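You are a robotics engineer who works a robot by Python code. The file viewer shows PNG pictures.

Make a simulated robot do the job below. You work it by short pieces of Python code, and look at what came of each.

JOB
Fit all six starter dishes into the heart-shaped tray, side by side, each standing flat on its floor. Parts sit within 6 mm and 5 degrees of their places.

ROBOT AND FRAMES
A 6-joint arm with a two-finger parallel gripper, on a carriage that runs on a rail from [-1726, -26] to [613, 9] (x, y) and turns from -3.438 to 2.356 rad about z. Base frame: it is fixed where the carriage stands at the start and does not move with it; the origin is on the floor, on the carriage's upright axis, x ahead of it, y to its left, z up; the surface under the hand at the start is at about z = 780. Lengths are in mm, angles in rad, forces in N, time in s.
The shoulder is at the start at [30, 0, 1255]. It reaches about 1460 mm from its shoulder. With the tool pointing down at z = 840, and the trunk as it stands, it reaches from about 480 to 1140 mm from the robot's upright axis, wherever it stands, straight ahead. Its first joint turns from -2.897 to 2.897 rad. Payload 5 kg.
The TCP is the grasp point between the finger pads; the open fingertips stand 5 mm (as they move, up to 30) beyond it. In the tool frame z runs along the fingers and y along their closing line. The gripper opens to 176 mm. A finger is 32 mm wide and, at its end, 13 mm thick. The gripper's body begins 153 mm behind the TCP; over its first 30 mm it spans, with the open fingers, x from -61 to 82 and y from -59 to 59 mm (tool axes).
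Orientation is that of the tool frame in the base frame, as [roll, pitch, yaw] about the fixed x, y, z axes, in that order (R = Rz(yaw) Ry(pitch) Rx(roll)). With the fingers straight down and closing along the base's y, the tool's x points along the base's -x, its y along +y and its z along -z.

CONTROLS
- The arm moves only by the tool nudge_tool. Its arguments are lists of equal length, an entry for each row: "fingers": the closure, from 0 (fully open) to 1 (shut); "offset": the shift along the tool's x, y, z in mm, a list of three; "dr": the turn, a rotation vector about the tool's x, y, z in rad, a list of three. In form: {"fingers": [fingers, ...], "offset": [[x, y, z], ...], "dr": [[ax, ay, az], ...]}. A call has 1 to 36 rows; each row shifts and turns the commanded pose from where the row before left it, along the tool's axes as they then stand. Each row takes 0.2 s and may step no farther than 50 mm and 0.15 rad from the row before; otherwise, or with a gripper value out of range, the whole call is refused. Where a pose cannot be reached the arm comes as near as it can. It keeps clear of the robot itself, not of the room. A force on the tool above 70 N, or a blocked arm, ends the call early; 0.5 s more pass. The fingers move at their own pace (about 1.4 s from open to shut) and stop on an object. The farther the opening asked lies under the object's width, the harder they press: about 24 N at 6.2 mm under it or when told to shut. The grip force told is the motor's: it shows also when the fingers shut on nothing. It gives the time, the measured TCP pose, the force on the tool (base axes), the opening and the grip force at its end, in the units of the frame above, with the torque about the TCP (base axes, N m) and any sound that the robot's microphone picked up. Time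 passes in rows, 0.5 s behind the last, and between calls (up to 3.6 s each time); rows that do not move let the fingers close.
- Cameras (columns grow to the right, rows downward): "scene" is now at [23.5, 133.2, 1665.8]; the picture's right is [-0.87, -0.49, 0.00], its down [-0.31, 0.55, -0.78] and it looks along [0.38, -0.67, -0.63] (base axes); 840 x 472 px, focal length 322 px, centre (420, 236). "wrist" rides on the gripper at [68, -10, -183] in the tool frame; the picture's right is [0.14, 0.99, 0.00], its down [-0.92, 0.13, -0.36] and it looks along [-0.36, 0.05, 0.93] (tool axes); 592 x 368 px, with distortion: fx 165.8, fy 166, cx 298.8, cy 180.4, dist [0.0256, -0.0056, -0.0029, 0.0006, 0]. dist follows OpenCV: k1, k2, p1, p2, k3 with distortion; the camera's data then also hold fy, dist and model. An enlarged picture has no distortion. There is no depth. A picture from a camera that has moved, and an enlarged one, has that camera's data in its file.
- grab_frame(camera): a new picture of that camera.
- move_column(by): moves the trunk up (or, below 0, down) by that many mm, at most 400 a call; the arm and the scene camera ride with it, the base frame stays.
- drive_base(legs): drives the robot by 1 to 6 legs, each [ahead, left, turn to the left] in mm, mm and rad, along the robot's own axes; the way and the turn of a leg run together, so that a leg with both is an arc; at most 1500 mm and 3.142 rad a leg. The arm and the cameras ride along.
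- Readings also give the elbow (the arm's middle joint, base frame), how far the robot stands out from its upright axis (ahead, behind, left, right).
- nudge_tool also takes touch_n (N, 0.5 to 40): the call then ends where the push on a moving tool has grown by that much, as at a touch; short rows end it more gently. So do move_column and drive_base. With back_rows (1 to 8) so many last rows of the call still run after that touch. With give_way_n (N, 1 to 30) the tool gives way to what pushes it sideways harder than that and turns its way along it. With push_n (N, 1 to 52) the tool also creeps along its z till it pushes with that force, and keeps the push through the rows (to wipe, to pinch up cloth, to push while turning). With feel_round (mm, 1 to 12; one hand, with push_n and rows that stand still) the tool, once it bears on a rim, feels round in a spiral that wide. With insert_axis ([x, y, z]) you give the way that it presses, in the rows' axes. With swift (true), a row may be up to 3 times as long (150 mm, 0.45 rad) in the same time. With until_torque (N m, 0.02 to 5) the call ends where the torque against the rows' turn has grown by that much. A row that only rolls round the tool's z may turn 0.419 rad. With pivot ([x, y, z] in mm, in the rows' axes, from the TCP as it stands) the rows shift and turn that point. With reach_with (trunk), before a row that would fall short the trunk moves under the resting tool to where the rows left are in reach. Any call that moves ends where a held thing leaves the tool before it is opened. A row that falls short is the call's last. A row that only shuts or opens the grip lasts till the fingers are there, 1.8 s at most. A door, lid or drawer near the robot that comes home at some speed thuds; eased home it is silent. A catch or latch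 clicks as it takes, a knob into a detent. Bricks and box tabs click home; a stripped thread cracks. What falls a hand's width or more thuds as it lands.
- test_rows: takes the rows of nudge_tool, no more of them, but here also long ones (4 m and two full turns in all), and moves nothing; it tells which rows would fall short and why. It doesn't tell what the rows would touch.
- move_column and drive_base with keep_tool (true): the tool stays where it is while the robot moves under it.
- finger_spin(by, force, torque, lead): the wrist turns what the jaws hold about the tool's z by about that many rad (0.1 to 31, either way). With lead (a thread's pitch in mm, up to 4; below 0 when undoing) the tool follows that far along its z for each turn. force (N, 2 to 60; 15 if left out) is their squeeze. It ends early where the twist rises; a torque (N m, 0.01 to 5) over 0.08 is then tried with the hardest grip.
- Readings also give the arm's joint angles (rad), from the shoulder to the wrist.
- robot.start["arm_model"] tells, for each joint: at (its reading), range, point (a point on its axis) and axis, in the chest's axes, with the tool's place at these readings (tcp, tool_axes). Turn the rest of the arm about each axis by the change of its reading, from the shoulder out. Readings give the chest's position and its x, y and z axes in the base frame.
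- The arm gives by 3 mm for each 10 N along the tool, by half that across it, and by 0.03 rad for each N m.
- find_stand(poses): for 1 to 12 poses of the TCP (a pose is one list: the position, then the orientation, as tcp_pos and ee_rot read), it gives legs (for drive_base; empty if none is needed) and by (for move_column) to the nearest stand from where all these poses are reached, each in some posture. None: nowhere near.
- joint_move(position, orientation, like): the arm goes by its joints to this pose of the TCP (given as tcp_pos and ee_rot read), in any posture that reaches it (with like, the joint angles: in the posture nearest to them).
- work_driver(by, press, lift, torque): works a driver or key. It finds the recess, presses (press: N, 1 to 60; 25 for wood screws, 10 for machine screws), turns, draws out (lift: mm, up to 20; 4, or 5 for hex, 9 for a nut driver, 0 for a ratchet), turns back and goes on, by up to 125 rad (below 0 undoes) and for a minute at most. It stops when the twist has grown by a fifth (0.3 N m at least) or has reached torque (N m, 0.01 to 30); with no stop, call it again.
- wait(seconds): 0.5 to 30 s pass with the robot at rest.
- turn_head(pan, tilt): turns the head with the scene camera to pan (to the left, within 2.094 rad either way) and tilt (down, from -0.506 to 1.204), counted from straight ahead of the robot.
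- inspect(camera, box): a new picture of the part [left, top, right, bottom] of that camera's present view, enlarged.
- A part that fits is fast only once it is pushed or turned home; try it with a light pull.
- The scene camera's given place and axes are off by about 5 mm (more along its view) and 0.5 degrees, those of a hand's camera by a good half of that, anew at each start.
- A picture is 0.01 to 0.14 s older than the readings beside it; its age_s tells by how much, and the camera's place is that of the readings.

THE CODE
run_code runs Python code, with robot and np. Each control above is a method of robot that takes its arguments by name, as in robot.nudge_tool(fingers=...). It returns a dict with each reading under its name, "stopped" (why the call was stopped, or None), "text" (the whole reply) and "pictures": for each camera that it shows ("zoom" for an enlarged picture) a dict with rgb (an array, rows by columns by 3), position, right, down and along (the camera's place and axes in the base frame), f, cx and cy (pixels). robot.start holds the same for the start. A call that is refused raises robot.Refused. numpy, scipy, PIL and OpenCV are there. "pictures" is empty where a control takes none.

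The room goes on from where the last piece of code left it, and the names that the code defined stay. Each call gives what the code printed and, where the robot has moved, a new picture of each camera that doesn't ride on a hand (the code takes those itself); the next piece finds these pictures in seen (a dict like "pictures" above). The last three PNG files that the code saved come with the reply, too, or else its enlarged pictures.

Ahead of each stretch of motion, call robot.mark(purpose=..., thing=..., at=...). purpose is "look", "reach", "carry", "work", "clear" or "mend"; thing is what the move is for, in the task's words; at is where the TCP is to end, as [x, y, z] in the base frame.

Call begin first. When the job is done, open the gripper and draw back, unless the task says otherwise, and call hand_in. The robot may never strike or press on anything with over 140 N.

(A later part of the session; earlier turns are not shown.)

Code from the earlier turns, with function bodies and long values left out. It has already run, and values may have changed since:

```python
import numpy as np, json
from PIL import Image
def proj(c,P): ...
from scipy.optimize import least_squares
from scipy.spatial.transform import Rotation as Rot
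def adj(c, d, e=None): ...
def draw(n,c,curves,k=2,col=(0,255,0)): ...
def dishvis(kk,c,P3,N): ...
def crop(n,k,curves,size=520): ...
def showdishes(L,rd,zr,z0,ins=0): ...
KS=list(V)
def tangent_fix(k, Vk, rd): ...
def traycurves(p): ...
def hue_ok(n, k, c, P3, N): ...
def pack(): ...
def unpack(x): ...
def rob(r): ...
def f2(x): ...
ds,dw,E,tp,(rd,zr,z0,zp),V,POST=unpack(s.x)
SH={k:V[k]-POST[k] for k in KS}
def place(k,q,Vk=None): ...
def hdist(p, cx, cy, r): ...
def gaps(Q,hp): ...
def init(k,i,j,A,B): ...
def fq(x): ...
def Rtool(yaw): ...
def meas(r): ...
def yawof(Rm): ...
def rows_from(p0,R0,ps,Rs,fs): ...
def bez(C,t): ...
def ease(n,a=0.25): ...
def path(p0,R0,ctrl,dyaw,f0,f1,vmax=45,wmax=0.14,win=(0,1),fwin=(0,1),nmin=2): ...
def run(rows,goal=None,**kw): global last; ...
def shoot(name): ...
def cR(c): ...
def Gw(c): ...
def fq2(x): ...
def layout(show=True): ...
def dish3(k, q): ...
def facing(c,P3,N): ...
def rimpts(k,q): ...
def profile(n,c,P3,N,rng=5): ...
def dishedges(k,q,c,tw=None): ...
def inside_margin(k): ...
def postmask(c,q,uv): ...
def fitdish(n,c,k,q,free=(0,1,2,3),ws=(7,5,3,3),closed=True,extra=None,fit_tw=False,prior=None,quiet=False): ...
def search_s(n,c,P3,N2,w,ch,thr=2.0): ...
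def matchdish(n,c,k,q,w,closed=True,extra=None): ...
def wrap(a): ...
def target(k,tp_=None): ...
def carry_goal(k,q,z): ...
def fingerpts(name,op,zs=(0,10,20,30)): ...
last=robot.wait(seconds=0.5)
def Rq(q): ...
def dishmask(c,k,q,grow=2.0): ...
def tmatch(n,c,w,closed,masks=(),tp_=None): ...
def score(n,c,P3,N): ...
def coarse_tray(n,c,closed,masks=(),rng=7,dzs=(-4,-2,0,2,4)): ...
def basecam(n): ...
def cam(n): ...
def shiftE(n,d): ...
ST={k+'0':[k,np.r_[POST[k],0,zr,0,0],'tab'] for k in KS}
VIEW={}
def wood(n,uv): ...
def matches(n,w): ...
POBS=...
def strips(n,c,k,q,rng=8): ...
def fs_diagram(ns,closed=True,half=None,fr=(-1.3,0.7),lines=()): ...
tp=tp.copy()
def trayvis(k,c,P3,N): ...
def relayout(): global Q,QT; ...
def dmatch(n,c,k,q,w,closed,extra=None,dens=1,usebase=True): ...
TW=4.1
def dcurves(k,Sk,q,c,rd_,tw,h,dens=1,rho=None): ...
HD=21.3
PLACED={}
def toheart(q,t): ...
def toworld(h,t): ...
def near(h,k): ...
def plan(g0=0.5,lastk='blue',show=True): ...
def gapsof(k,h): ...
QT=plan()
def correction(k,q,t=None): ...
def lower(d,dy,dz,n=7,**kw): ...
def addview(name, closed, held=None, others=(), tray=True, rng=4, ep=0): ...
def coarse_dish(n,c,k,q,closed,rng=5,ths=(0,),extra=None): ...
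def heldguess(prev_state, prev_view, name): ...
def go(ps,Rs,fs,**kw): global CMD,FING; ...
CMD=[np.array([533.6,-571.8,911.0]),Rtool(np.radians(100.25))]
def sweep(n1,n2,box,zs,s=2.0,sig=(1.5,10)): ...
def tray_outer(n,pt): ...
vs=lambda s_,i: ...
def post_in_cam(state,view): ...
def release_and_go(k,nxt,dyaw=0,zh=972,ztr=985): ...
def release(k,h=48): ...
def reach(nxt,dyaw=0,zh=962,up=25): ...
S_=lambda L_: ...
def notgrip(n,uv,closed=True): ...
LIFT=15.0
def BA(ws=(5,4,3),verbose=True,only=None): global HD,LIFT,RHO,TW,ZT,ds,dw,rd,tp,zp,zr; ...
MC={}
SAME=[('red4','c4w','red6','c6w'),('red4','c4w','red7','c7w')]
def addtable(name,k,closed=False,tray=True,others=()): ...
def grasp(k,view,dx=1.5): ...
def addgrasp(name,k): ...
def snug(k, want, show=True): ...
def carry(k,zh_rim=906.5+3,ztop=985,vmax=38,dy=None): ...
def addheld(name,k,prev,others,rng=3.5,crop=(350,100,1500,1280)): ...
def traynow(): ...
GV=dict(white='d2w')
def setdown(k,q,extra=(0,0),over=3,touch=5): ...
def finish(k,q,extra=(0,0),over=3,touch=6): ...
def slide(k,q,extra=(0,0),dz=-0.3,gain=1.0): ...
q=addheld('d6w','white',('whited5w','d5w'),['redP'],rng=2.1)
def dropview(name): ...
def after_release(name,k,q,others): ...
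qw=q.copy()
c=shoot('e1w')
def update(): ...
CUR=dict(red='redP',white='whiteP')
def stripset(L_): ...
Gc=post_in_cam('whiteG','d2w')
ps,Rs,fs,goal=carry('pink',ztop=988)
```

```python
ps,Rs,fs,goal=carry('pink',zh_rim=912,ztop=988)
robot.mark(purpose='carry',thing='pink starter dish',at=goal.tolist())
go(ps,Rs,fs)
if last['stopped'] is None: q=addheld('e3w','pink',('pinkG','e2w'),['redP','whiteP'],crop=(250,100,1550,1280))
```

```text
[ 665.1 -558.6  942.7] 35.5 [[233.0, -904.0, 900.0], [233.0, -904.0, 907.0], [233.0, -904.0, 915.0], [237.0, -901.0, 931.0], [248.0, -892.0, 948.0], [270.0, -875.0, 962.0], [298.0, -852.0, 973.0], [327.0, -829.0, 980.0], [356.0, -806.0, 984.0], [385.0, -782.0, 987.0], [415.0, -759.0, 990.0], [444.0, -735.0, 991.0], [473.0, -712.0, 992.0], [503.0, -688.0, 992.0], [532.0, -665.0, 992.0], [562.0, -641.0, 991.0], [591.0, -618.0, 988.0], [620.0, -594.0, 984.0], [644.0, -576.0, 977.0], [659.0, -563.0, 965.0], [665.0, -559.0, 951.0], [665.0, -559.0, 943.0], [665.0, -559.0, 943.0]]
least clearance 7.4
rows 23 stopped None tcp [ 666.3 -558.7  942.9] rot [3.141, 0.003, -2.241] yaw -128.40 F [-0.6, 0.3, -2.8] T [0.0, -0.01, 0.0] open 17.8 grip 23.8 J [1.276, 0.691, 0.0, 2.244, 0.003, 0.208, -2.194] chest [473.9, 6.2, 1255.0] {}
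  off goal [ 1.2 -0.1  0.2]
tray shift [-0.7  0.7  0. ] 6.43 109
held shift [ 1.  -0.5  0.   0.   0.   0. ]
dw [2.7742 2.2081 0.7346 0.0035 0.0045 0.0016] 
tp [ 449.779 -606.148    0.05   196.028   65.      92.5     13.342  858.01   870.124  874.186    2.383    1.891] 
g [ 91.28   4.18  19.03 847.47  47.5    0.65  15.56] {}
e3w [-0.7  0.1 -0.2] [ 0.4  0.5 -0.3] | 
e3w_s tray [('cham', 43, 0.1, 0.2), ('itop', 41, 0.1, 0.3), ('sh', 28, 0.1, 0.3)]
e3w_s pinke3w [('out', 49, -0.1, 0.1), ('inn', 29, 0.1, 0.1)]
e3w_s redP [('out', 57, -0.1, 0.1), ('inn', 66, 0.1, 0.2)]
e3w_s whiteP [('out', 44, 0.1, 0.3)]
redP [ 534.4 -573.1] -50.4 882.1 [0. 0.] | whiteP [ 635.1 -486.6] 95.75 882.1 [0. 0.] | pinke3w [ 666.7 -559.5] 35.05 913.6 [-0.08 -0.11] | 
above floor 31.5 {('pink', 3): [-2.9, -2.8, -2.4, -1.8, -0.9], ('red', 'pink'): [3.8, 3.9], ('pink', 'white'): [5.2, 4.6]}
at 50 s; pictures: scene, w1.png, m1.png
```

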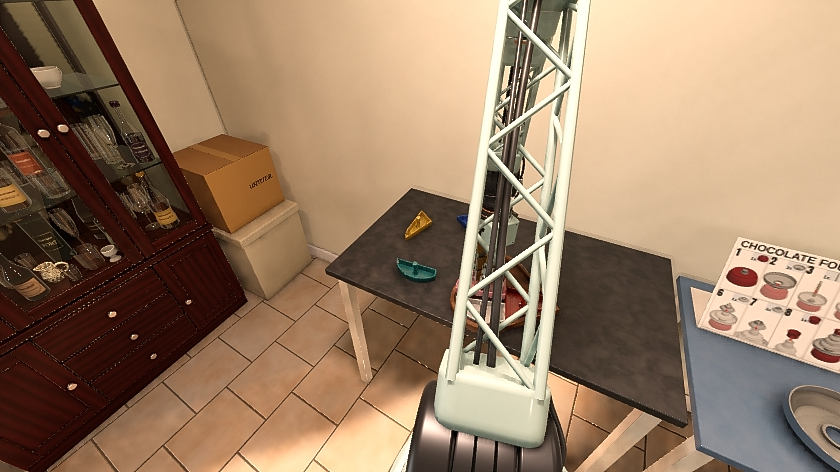

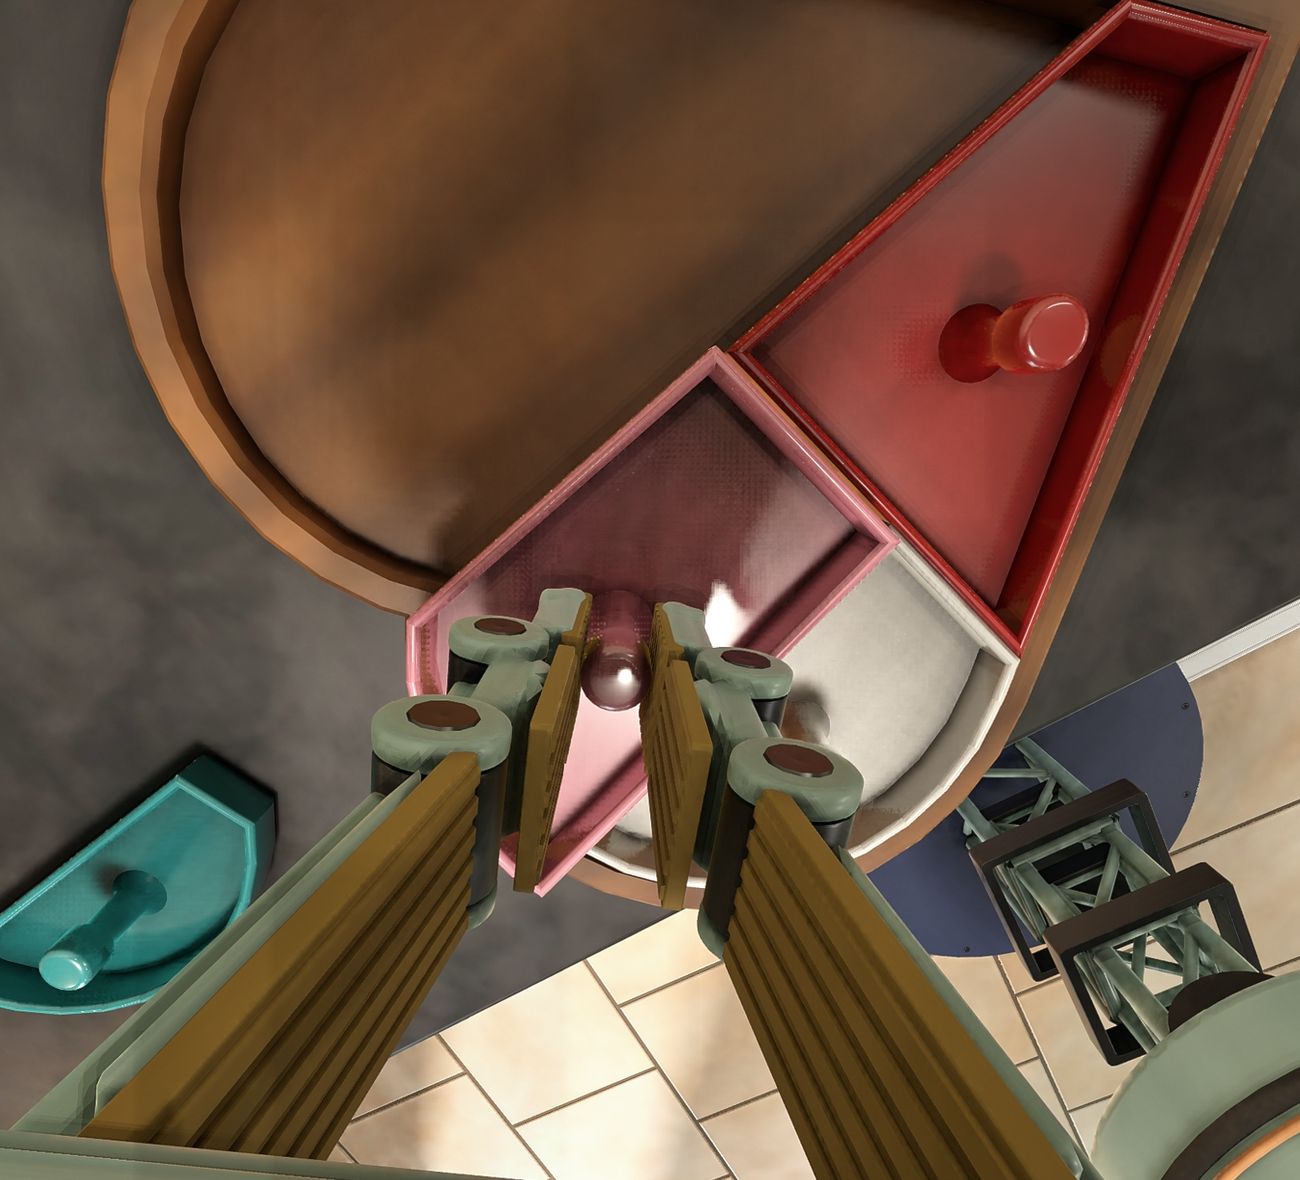

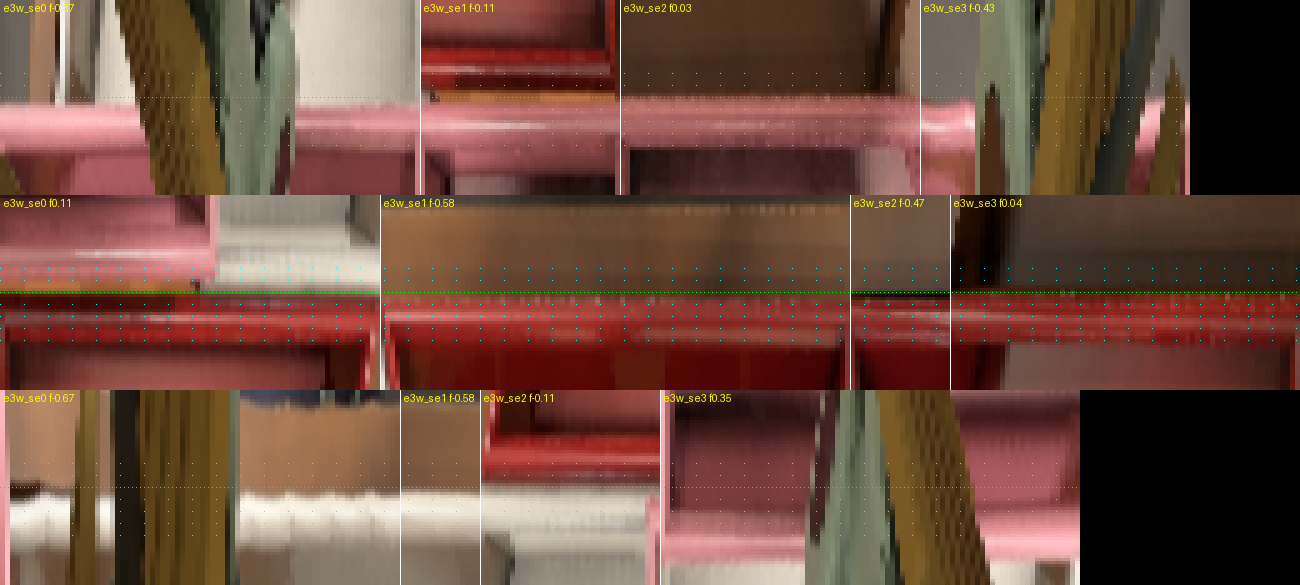

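```python
update()
snug('pink',{('pink',3):(1.2,.5),('red','pink'):(1.1,1),('pink','white'):(1.2,1)})
def setdown(k,q,extra=(0,0),over=3,touch=6):
    T=toworld(QT[k],traynow()); d=T[:2]-q[:2]+extra; dy=wrap(T[2]-q[2]); h=q[3]-zr-LIFT; print('corr',d.round(2),np.degrees(dy).round(2),'down',h.round(1))
    a,R0=CMD; zs=[0.5,2,4.5]+list(np.arange(8,h-3,3.5))+list(np.arange(h-2,h+over+.1,1.2)); R1=Rot.from_rotvec([0,0,dy]).as_matrix()@R0
    ps=[a+np.r_[d,-z] for z in zs]
    robot.mark(purpose='carry',thing=k+' starter dish',at=(a+np.r_[d,-h]).tolist())
    return go(ps,[R1]*len(ps),[1.0]*len(ps),touch_n=touch)
setdown('pink',q)
q=addheld('e4w','pink',('pinke3w','e3w'),['redP','whiteP'],rng=2.1,crop=(250,100,1550,1280))
```

```text
pink target [215.557  38.565  -5.719] vs nominal [0.123 1.044 0.013] {('pink', 3): [1.5, 1.6, 1.7, 1.7, 1.7], ('red', 'pink'): [1.2, 1.1], ('pink', 'white'): [1.3, 1.2]}
corr [-3.58  2.58] 0.14 down 31.5
rows 14 stopped stopped in row 14: the force on the tool changed by as much as was asked; the commanded pose now lies on the row's line, as far along as the tool got tcp [ 662.9 -556.1  912.6] rot [3.141, 0.002, -2.24] yaw -128.34 F [-0.1, -0.6, -1.8] T [0.01, -0.01, 0.0] open 17.8 grip 23.4 J [1.283, 0.742, 0.0, 2.251, 0.003, 0.15, -2.203] chest [473.9, 6.1, 1254.9] {}
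  off goal [ 1.4 -0.1  4.3]
tray shift [ 0.7  0.7 -1.5] 6.71 81
held shift [-0.5 -0.5  0.   0.   0.   0. ]
dw [2.8798 2.2448 0.514  0.0037 0.0043 0.0016] 
tp [ 449.762 -606.097    0.05   195.999   64.989   92.503   13.321  858.082  870.203  874.27     2.38     1.899] 
g [ 91.6    4.16  19.   847.34  47.65   0.5   15.6 ] {}
e4w [ 0.3  0.4 -1. ] [ 2.  -1.  -0.2] | 
e4w_s tray [('floor', 14, 0.1, 0.4), ('cham', 31, -0.1, 0.4), ('itop', 31, -0.1, 0.6), ('sh', 13, 0.2, 0.9)]
e4w_s pinke4w [('out', 47, 0.1, 0.1), ('inn', 29, 0.0, 0.0)]
e4w_s redP [('out', 50, 0.0, 0.3), ('inn', 60, 0.6, 0.7)]
e4w_s whiteP [('out', 29, 0.0, 0.3), ('inn', 21, -0.5, 0.5)]
redP [ 534.4 -573. ] -50.43 881.9 [0. 0.] | whiteP [ 635.3 -486.9] 95.58 881.9 [0. 0.] | pinke4w [ 661.7 -556.6] 34.98 883.5 [-0.   -0.05] | 
above floor 1.6 {('pink', 3): [2.8, 3.0, 3.1, 3.1, 2.8], ('red', 'pink'): [-0.3, 0.0], ('pink', 'white'): [0.7, 0.3]}
at 53 s; pictures: scene, w1.png, m1.png
```

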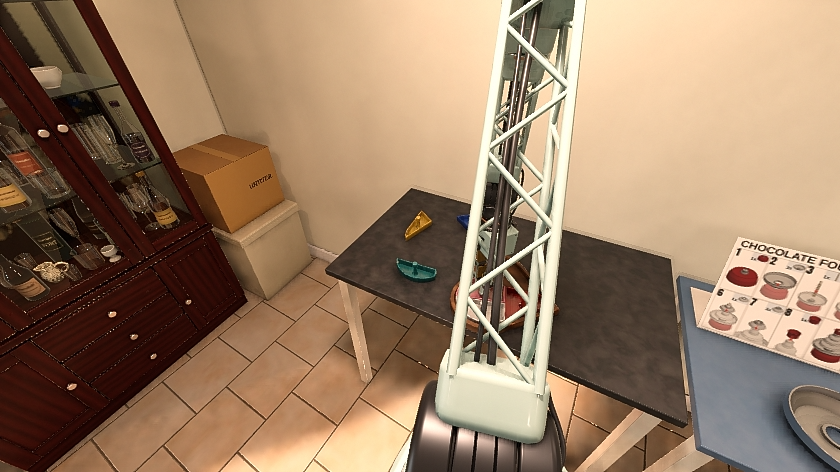

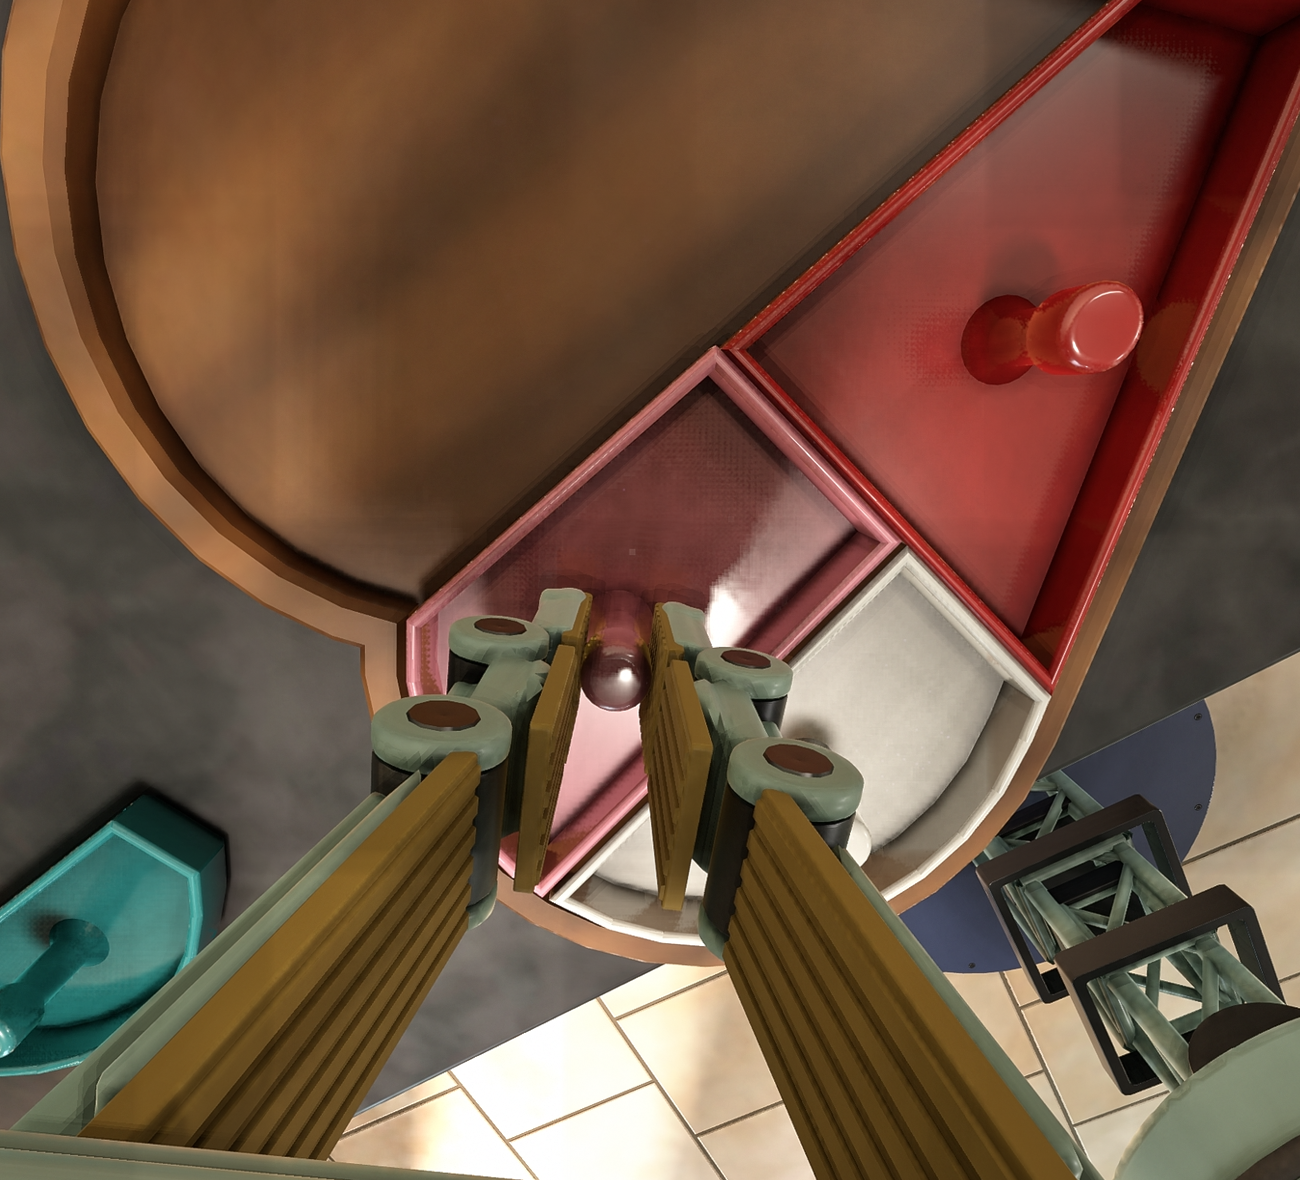

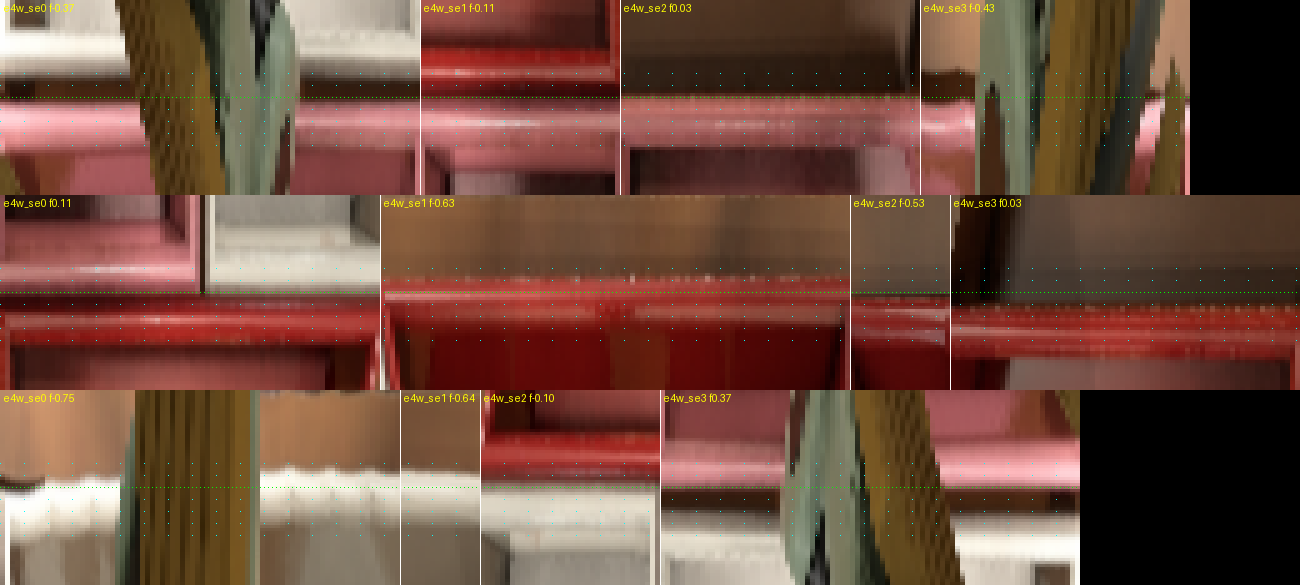

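```python
def localfit(name,closed,poses,held=None,t0=None,ws=(6,4,3,2.5),heldz=None,show=True,coarse=True):
    n=name+'_s'; c0=adj(basecam(n),dw); t=(tp if t0 is None else t0).copy(); P_={k:np.array(v,float) for k,v in poses.items()}; ks=list(P_); e=np.zeros(6)
    for k in ks:
        if k!=held: P_[k][3]=zr+LIFT; P_[k][4:]=0
    def masks(c): return {k:dishmask(c,k,P_[k],1.0) for k in ks}
    if coarse:
        for k in ks:
            ex=masks(c0)[held] if held and k!=held else None
            P_[k]=coarse_dish(n,c0,k,P_[k],closed,rng=3,extra=ex)
        global tp; keep=tp; tp=t; d,_,_=coarse_tray(n,c0,closed,list(masks(c0).values()),rng=2.8,dzs=(0,)); tp=keep; t[:2]+=d[:2]
    for w in ws:
        c=adj(c0,e); ms=masks(c); M={'tray':tmatch(n,c,w,closed,list(ms.values()),t)}
        for k in ks: M[k]=dmatch(n,c,k,P_[k],min(w,4),closed,ms[held] if held and k!=held else None,usebase=False)
        def un(x):
            e_=np.r_[cR(c0).T@[0,0,x[0]],cR(c0).T@[x[1],x[2],0]]; t_=t.copy(); t_[:3]=x[3:6]; Pq={}
            for i,k in enumerate(ks): Pq[k]=P_[k].copy(); Pq[k][:3]=x[6+3*i:9+3*i]
            if held: Pq[held][3:]=x[-3:]
            return e_,t_,Pq
        x0=np.r_[(cR(c0)@e[:3])[2],(cR(c0)@e[3:])[:2],t[:3],np.ravel([P_[k][:3] for k in ks]),P_[held][3:] if held else []]
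        def f(x,raw=False):
            e_,t_,Pq=un(x); c=adj(c0,e_); R_={}
            C={a:b[0] for a,b in traycurves(t_).items()}; R_['tray']=[((proj(c,C[kk][ok])-u)*nr).sum(1) for kk,ok,u,nr in M['tray']]
            for k in ks: C=dcurves(k,SH[k],Pq[k],c,rd,TW,HD)[0]; R_[k]=[((proj(c,C[kk][ok])-u)*nr).sum(1) for kk,ok,u,nr in M[k]]
            if raw: return R_
            r=[rob(a/0.8)*min(1,np.sqrt(14/len(a))) for v in R_.values() for a in v]+[x[:3]/[1.0,.0015,.0015],(x[3:len(x)-(3 if held else 0)]-x0[3:len(x)-(3 if held else 0)])/np.tile([5,5,.05],len(ks)+1)]
            if held: r+=[x[-2:]/.005,[(np.linalg.norm(Pq[held][[0,1,3]]-c['position'])-heldz)/0.3]]
            return np.concatenate(r)
        s=least_squares(f,x0,x_scale='jac'); e,t,P_=un(s.x)
    c=adj(c0,e); R_=f(s.x,True)
    out=dict(t=t,P=P_,c=c,H={k:near(toheart(P_[k],t),k) for k in ks})
    if show:
        print(name,'cam dz %.1f tilt'%s.x[0],(s.x[1:3]*1e3).round(1),'tray',(t[:2]-tp[:2]).round(1),'%.2f deg'%np.degrees(t[2]-tp[2]),'res',[(len(a),float(np.median(abs(a)).round(1))) for a in R_['tray']])
        for k in ks: print('  ',k,out['H'][k][:2].round(1),np.degrees(out['H'][k][2]).round(2),'vs stored',((out['H'][k]-near(PLACED[k],k))*[1,1,57.3]).round(2) if k in PLACED else 'above floor %.1f tilt %s'%(P_[k][3]-zr-LIFT,np.degrees(P_[k][4:]).round(2)),[(len(a),float(np.median(abs(a)).round(1))) for a in R_[k]])
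        ims=[strips(n,c,k,P_[k]) for k in ks]; M_=Image.new('RGB',(max(i.width for i in ims),195*len(ims))); [M_.paste(m,(0,195*i)) for i,m in enumerate(ims)]; M_.save('m1.png')
    return out
qh=ST['pinke4w'][1].copy(); dropview('e4w'); BA(ws=(2.5,),only=[],verbose=False); update()
def wpose(k,t=None):
    w=toworld(PLACED[k],tp if t is None else t); return np.r_[w,zr+LIFT,0,0]
HZ={k:np.linalg.norm(post_in_cam(k+'G',GV[k])) for k in GV}
o3=localfit('e3w',True,dict(pink=ST['pinke3w'][1],red=wpose('red'),white=wpose('white')),'pink',heldz=HZ['pink'])
o4=localfit('e4w',True,dict(pink=qh,red=wpose('red'),white=wpose('white')),'pink',heldz=HZ['pink'])
c=o4['c']; draw('e4w_s',c,[P3[trayvis(kk,c,P3,N)] for kk,(P3,N) in traycurves(o4['t']).items()],1).save('m2.png')
```

```text
Traceback (most recent call last):
  File "code52", line 11
SyntaxError: name 'tp' is used prior to global declaration
at 53 s; pictures: none, as the robot has not moved
```

```python
def coarse_tray(n,c,closed,masks=(),rng=7,dzs=(0,),t=None):
    Ps=[];Ns=[]
    for kk,(P3,N) in traycurves(tp if t is None else t).items():
        uv=proj(c,P3); ok=trayvis(kk,c,P3,N)&notgrip(n,uv,closed)&(uv[:,1]<1200)&(uv[:,1]>20)&(uv[:,0]>20)&(uv[:,0]<1740)
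        for m in masks: ok&=m(uv)
        Ps.append(P3[ok]);Ns.append(N[ok])
    P3=np.vstack(Ps);N=np.vstack(Ns); best=[]
    for dz in dzs:
        for dx in np.arange(-rng,rng+.1,.5):
            for dy in np.arange(-rng,rng+.1,.5): best.append((score(n,c,P3+[dx,dy,dz],N).mean(),dx,dy,dz))
    best.sort(reverse=True); return np.array(best[0][1:]),best[0][0],len(P3)
def localfit(name,closed,poses,held=None,t0=None,ws=(6,4,3,2.5),heldz=None,show=True,coarse=True):
    n=name+'_s'; c0=adj(basecam(n),dw); t=(tp if t0 is None else t0).copy(); P_={k:np.array(v,float) for k,v in poses.items()}; ks=list(P_); e=np.zeros(6)
    for k in ks:
        if k!=held: P_[k][3]=zr+LIFT; P_[k][4:]=0
    def masks(c): return {k:dishmask(c,k,P_[k],1.0) for k in ks}
    if coarse:
        for k in ks:
            ex=masks(c0)[held] if held and k!=held else None
            P_[k]=coarse_dish(n,c0,k,P_[k],closed,rng=3,extra=ex)
        d,_,_=coarse_tray(n,c0,closed,list(masks(c0).values()),rng=3,t=t); t[:2]+=d[:2]
    for w in ws:
        c=adj(c0,e); ms=masks(c); M={'tray':tmatch(n,c,w,closed,list(ms.values()),t)}
        for k in ks: M[k]=dmatch(n,c,k,P_[k],min(w,4),closed,ms[held] if held and k!=held else None,usebase=False)
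        def un(x):
            e_=np.r_[cR(c0).T@[0,0,x[0]],cR(c0).T@[x[1],x[2],0]]; t_=t.copy(); t_[:3]=x[3:6]; Pq={}
            for i,k in enumerate(ks): Pq[k]=P_[k].copy(); Pq[k][:3]=x[6+3*i:9+3*i]
            if held: Pq[held][3:]=x[-3:]
            return e_,t_,Pq
        x0=np.r_[(cR(c0)@e[:3])[2],(cR(c0)@e[3:])[:2],t[:3],np.ravel([P_[k][:3] for k in ks]),P_[held][3:] if held else []]
        def f(x,raw=False):
            e_,t_,Pq=un(x); c=adj(c0,e_); R_={}
            C={a:b[0] for a,b in traycurves(t_).items()}; R_['tray']=[((proj(c,C[kk][ok])-u)*nr).sum(1) for kk,ok,u,nr in M['tray']]
            for k in ks: C=dcurves(k,SH[k],Pq[k],c,rd,TW,HD)[0]; R_[k]=[((proj(c,C[kk][ok])-u)*nr).sum(1) for kk,ok,u,nr in M[k]]
            if raw: return R_
            m=len(x)-(3 if held else 0)
            r=[rob(a/0.8)*min(1,np.sqrt(14/len(a))) for v in R_.values() for a in v]+[x[:3]/[1.0,.0015,.0015],(x[3:m]-x0[3:m])/np.tile([5,5,.05],len(ks)+1)]
            if held: r+=[x[-2:]/.005,[(np.linalg.norm(Pq[held][[0,1,3]]-c['position'])-heldz)/0.3]]
            return np.concatenate(r)
        s=least_squares(f,x0,x_scale='jac'); e,t,P_=un(s.x)
    c=adj(c0,e); R_=f(s.x,True)
    out=dict(t=t,P=P_,c=c,H={k:near(toheart(P_[k],t),k) for k in ks})
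    if show:
        print(name,'cam dz %.1f tilt'%s.x[0],(s.x[1:3]*1e3).round(1),'tray',(t[:2]-tp[:2]).round(1),'%.2f deg'%np.degrees(t[2]-tp[2]),'res',[(len(a),float(np.median(abs(a)).round(1))) for a in R_['tray']])
        for k in ks: print('  ',k,out['H'][k][:2].round(1),np.degrees(out['H'][k][2]).round(2),('vs stored',((out['H'][k]-near(PLACED[k],k))*[1,1,57.3]).round(2)) if k in PLACED else 'above floor %.1f tilt %s'%(P_[k][3]-zr-LIFT,np.degrees(P_[k][4:]).round(2)),[(len(a),float(np.median(abs(a)).round(1))) for a in R_[k]])
        ims=[strips(n,c,k,P_[k]) for k in ks]; M_=Image.new('RGB',(max(i.width for i in ims),195*len(ims))); [M_.paste(m,(0,195*i)) for i,m in enumerate(ims)]; M_.save('m1.png')
    return out
qh=ST['pinke4w'][1].copy(); dropview('e4w'); BA(ws=(2.5,),only=[],verbose=False); update()
def wpose(k,t=None):
    w=toworld(PLACED[k],tp if t is None else t); return np.r_[w,zr+LIFT,0,0]
HZ={k:np.linalg.norm(post_in_cam(k+'G',GV[k])) for k in GV}
o3=localfit('e3w',True,dict(pink=ST['pinke3w'][1],red=wpose('red'),white=wpose('white')),'pink',heldz=HZ['pink'])
o4=localfit('e4w',True,dict(pink=qh,red=wpose('red'),white=wpose('white')),'pink',heldz=HZ['pink'])
c=o4['c']; draw('e4w_s',c,[P3[trayvis(kk,c,P3,N)] for kk,(P3,N) in traycurves(o4['t']).items()],1).save('m2.png')
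```

```text
dw [2.8141 2.1649 0.8138 0.0035 0.0044 0.0016] 
tp [ 449.774 -606.108    0.05   196.023   65.003   92.501   13.345  857.869  869.982  874.045    2.382    1.905] 
g [ 91.26   4.16  19.03 847.17  47.67   0.45  15.52] {}

e3w cam dz 0.1 tilt [0.  0.4] tray [-0.6  0.6] -0.07 deg res [(43, 0.3), (43, 0.3), (27, 0.2)]
   pink [218.9  35.8] -327.74 above floor 31.5 tilt [-0.08 -0.09] [(49, 0.0), (29, 0.0)]
   red [86.2 28.7] -53.18 ('vs stored', array([-0.02, -0.12,  0.06])) [(57, 0.1), (65, 0.2)]
   white [190.3 110. ] 93.25 ('vs stored', array([-0.69, -0.19,  0.35])) [(45, 0.2)]
e4w cam dz 0.3 tilt [-0.1 -0.4] tray [0.1 1.5] -0.10 deg res [(13, 0.3), (31, 0.3), (32, 0.3), (11, 0.3)]
   pink [214.3  38.1] -327.77 above floor 0.9 tilt [ 0.03 -0.07] [(48, 0.2), (29, 0.0)]
   red [86. 29.] -53.17 ('vs stored', array([-0.2 ,  0.14,  0.08])) [(57, 0.0), (65, 0.1)]
   white [190.9 110.6] 92.75 ('vs stored', array([-0.05,  0.4 , -0.15])) [(50, 0.3), (21, 0.5)]
at 53 s; pictures: m1.png, m2.png
```

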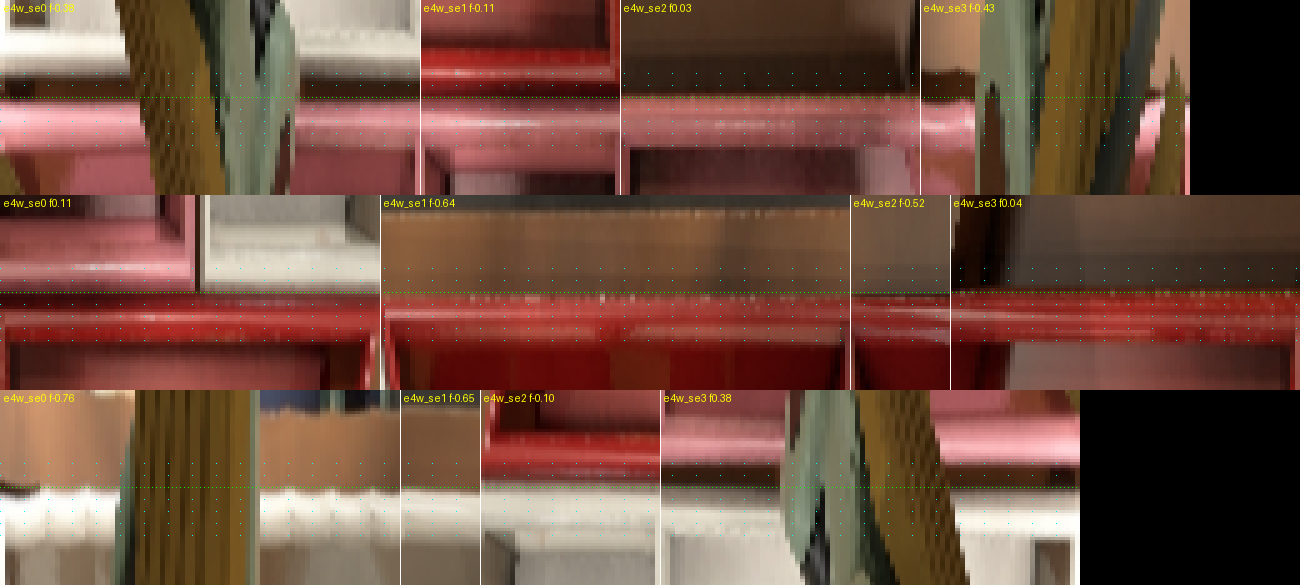

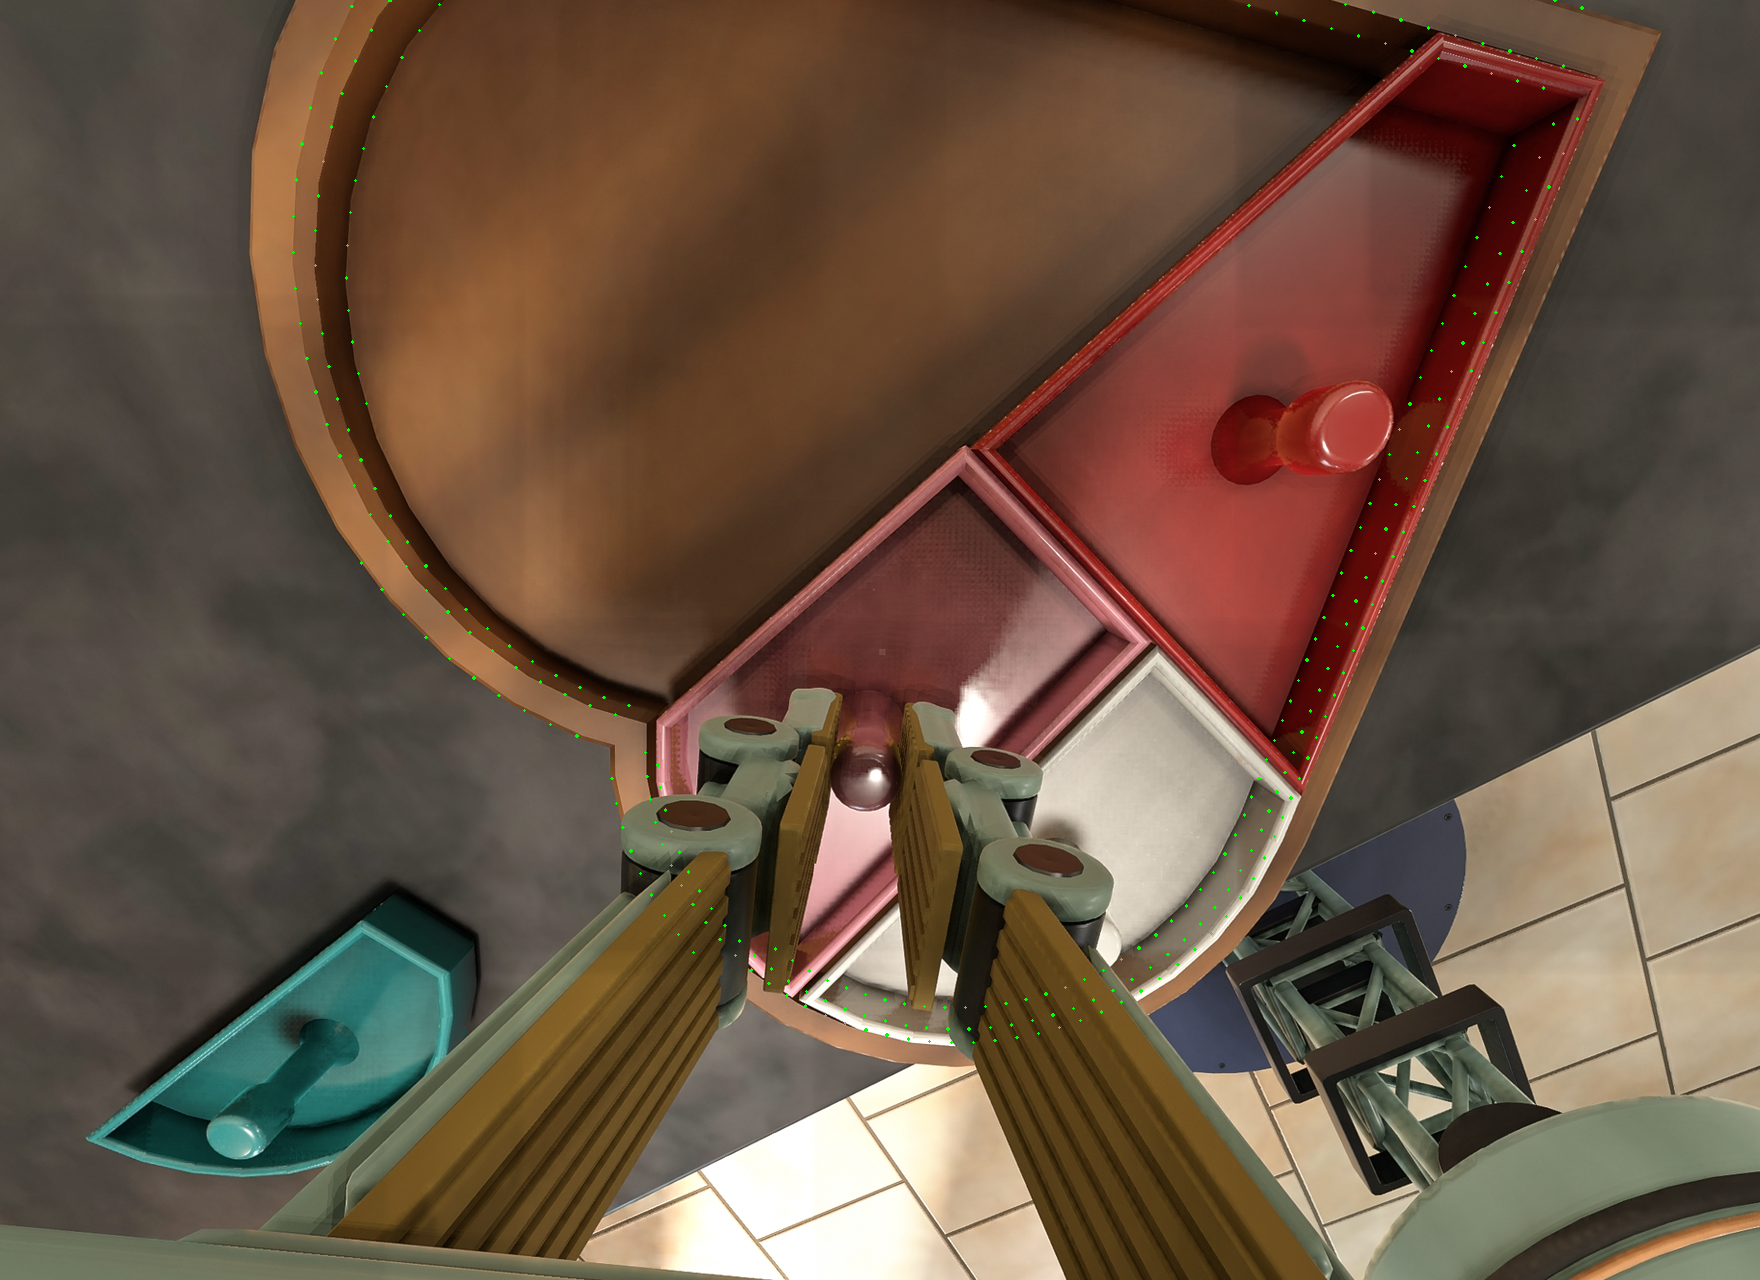

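```python
print(gapsof('pink',o4['H']['pink']))
snug('pink',{('red','pink'):(0.2,.7),('pink','white'):(0.0,1)})
def corr(k,o):
    T=toworld(QT[k],o['t']); q=o['P'][k]; return T[:2]-q[:2],wrap(T[2]-q[2]),q[3]-zr-LIFT
def slide(k,o,extra=(0,0),dz=-0.3,gain=1.0):
    d,dy,h=corr(k,o); d=d*gain+extra; print('slide',d.round(2),np.degrees(dy).round(2))
    a,R0=CMD; R1=Rot.from_rotvec([0,0,dy]).as_matrix()@R0; g=a+np.r_[d,dz]
    robot.mark(purpose='carry',thing=k+' starter dish',at=g.tolist())
    return go([g,g],[R1]*2,[1.0]*2)
def ride(o,k,name):
    q=o['P'][k]; c0=o['c']; c1=adj(basecam(name+'_s'),dw); A=cR(c1)@cR(c0).T
    p=c1['position']+A@(q[[0,1,3]]-c0['position']); Rm=A@Rq(q); yaw=np.arctan2(Rm[1,0],Rm[0,0]); t=Rot.from_matrix(Rm@Rot.from_rotvec([0,0,-yaw]).as_matrix()).as_rotvec()
    return np.array([p[0],p[1],yaw,p[2],t[0],t[1]])
def look(name,k,o,others,crop=(250,100,1550,1280)):
    c=shoot(name); Image.fromarray(c['rgb']).crop(crop).save('w1.png')
    o2=localfit(name,True,{k:ride(o,k,name),**{a:wpose(a) for a in others}},k,heldz=HZ[k]); print(gapsof(k,o2['H'][k])); return o2
slide('pink',o4,extra=[0,0.2])
o5=look('e5w','pink',o4,['red','white'])
```

```text
{('pink', 3): [2.3, 2.6, 2.9, 3.0, 3.0], ('red', 'pink'): [-0.2, -0.1], ('pink', 'white'): [1.7, 1.4]}
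pink target [214.247  39.678  -5.719] vs nominal [-1.188  2.157  0.013] {('pink', 3): [3.4, 3.4, 3.3, 3.0, 2.6], ('red', 'pink'): [0.3, 0.2], ('pink', 'white'): [0.0, -0.0]}
slide [-0.1   1.78] 0.11
rows 2 stopped None tcp [ 661.9 -557.   912.8] rot [3.139, 0.0, -2.232] yaw -127.88 F [1.0, 1.1, 1.2] T [-0.08, -0.07, 0.09] open 17.8 grip 23.7 J [1.283, 0.742, 0.0, 2.255, 0.005, 0.147, -2.211] chest [473.9, 6.2, 1255.0] {}
  off goal [ 0.5 -2.8  0.5]
e5w cam dz -0.1 tilt [0.3 0.9] tray [-0.2 -0.6] 0.04 deg res [(13, 0.3), (31, 0.3), (31, 0.4), (12, 0.3)]
   pink [214.2  39.5] -327.23 above floor 0.3 tilt [-0.05 -0.09] [(48, 0.2), (29, 0.0)]
   red [86.2 28.8] -53.14 ('vs stored', array([-0.02, -0.03,  0.11])) [(57, 0.2), (63, 0.1)]
   white [190.4 110.1] 92.86 ('vs stored', array([-0.57, -0.07, -0.05])) [(50, 0.4), (22, 0.6)]
{('pink', 3): [3.3, 3.4, 3.4, 3.2, 2.9], ('red', 'pink'): [0.5, -0.1], ('pink', 'white'): [-0.4, 0.7]}
at 54 s; pictures: scene, w1.png, m1.png
```

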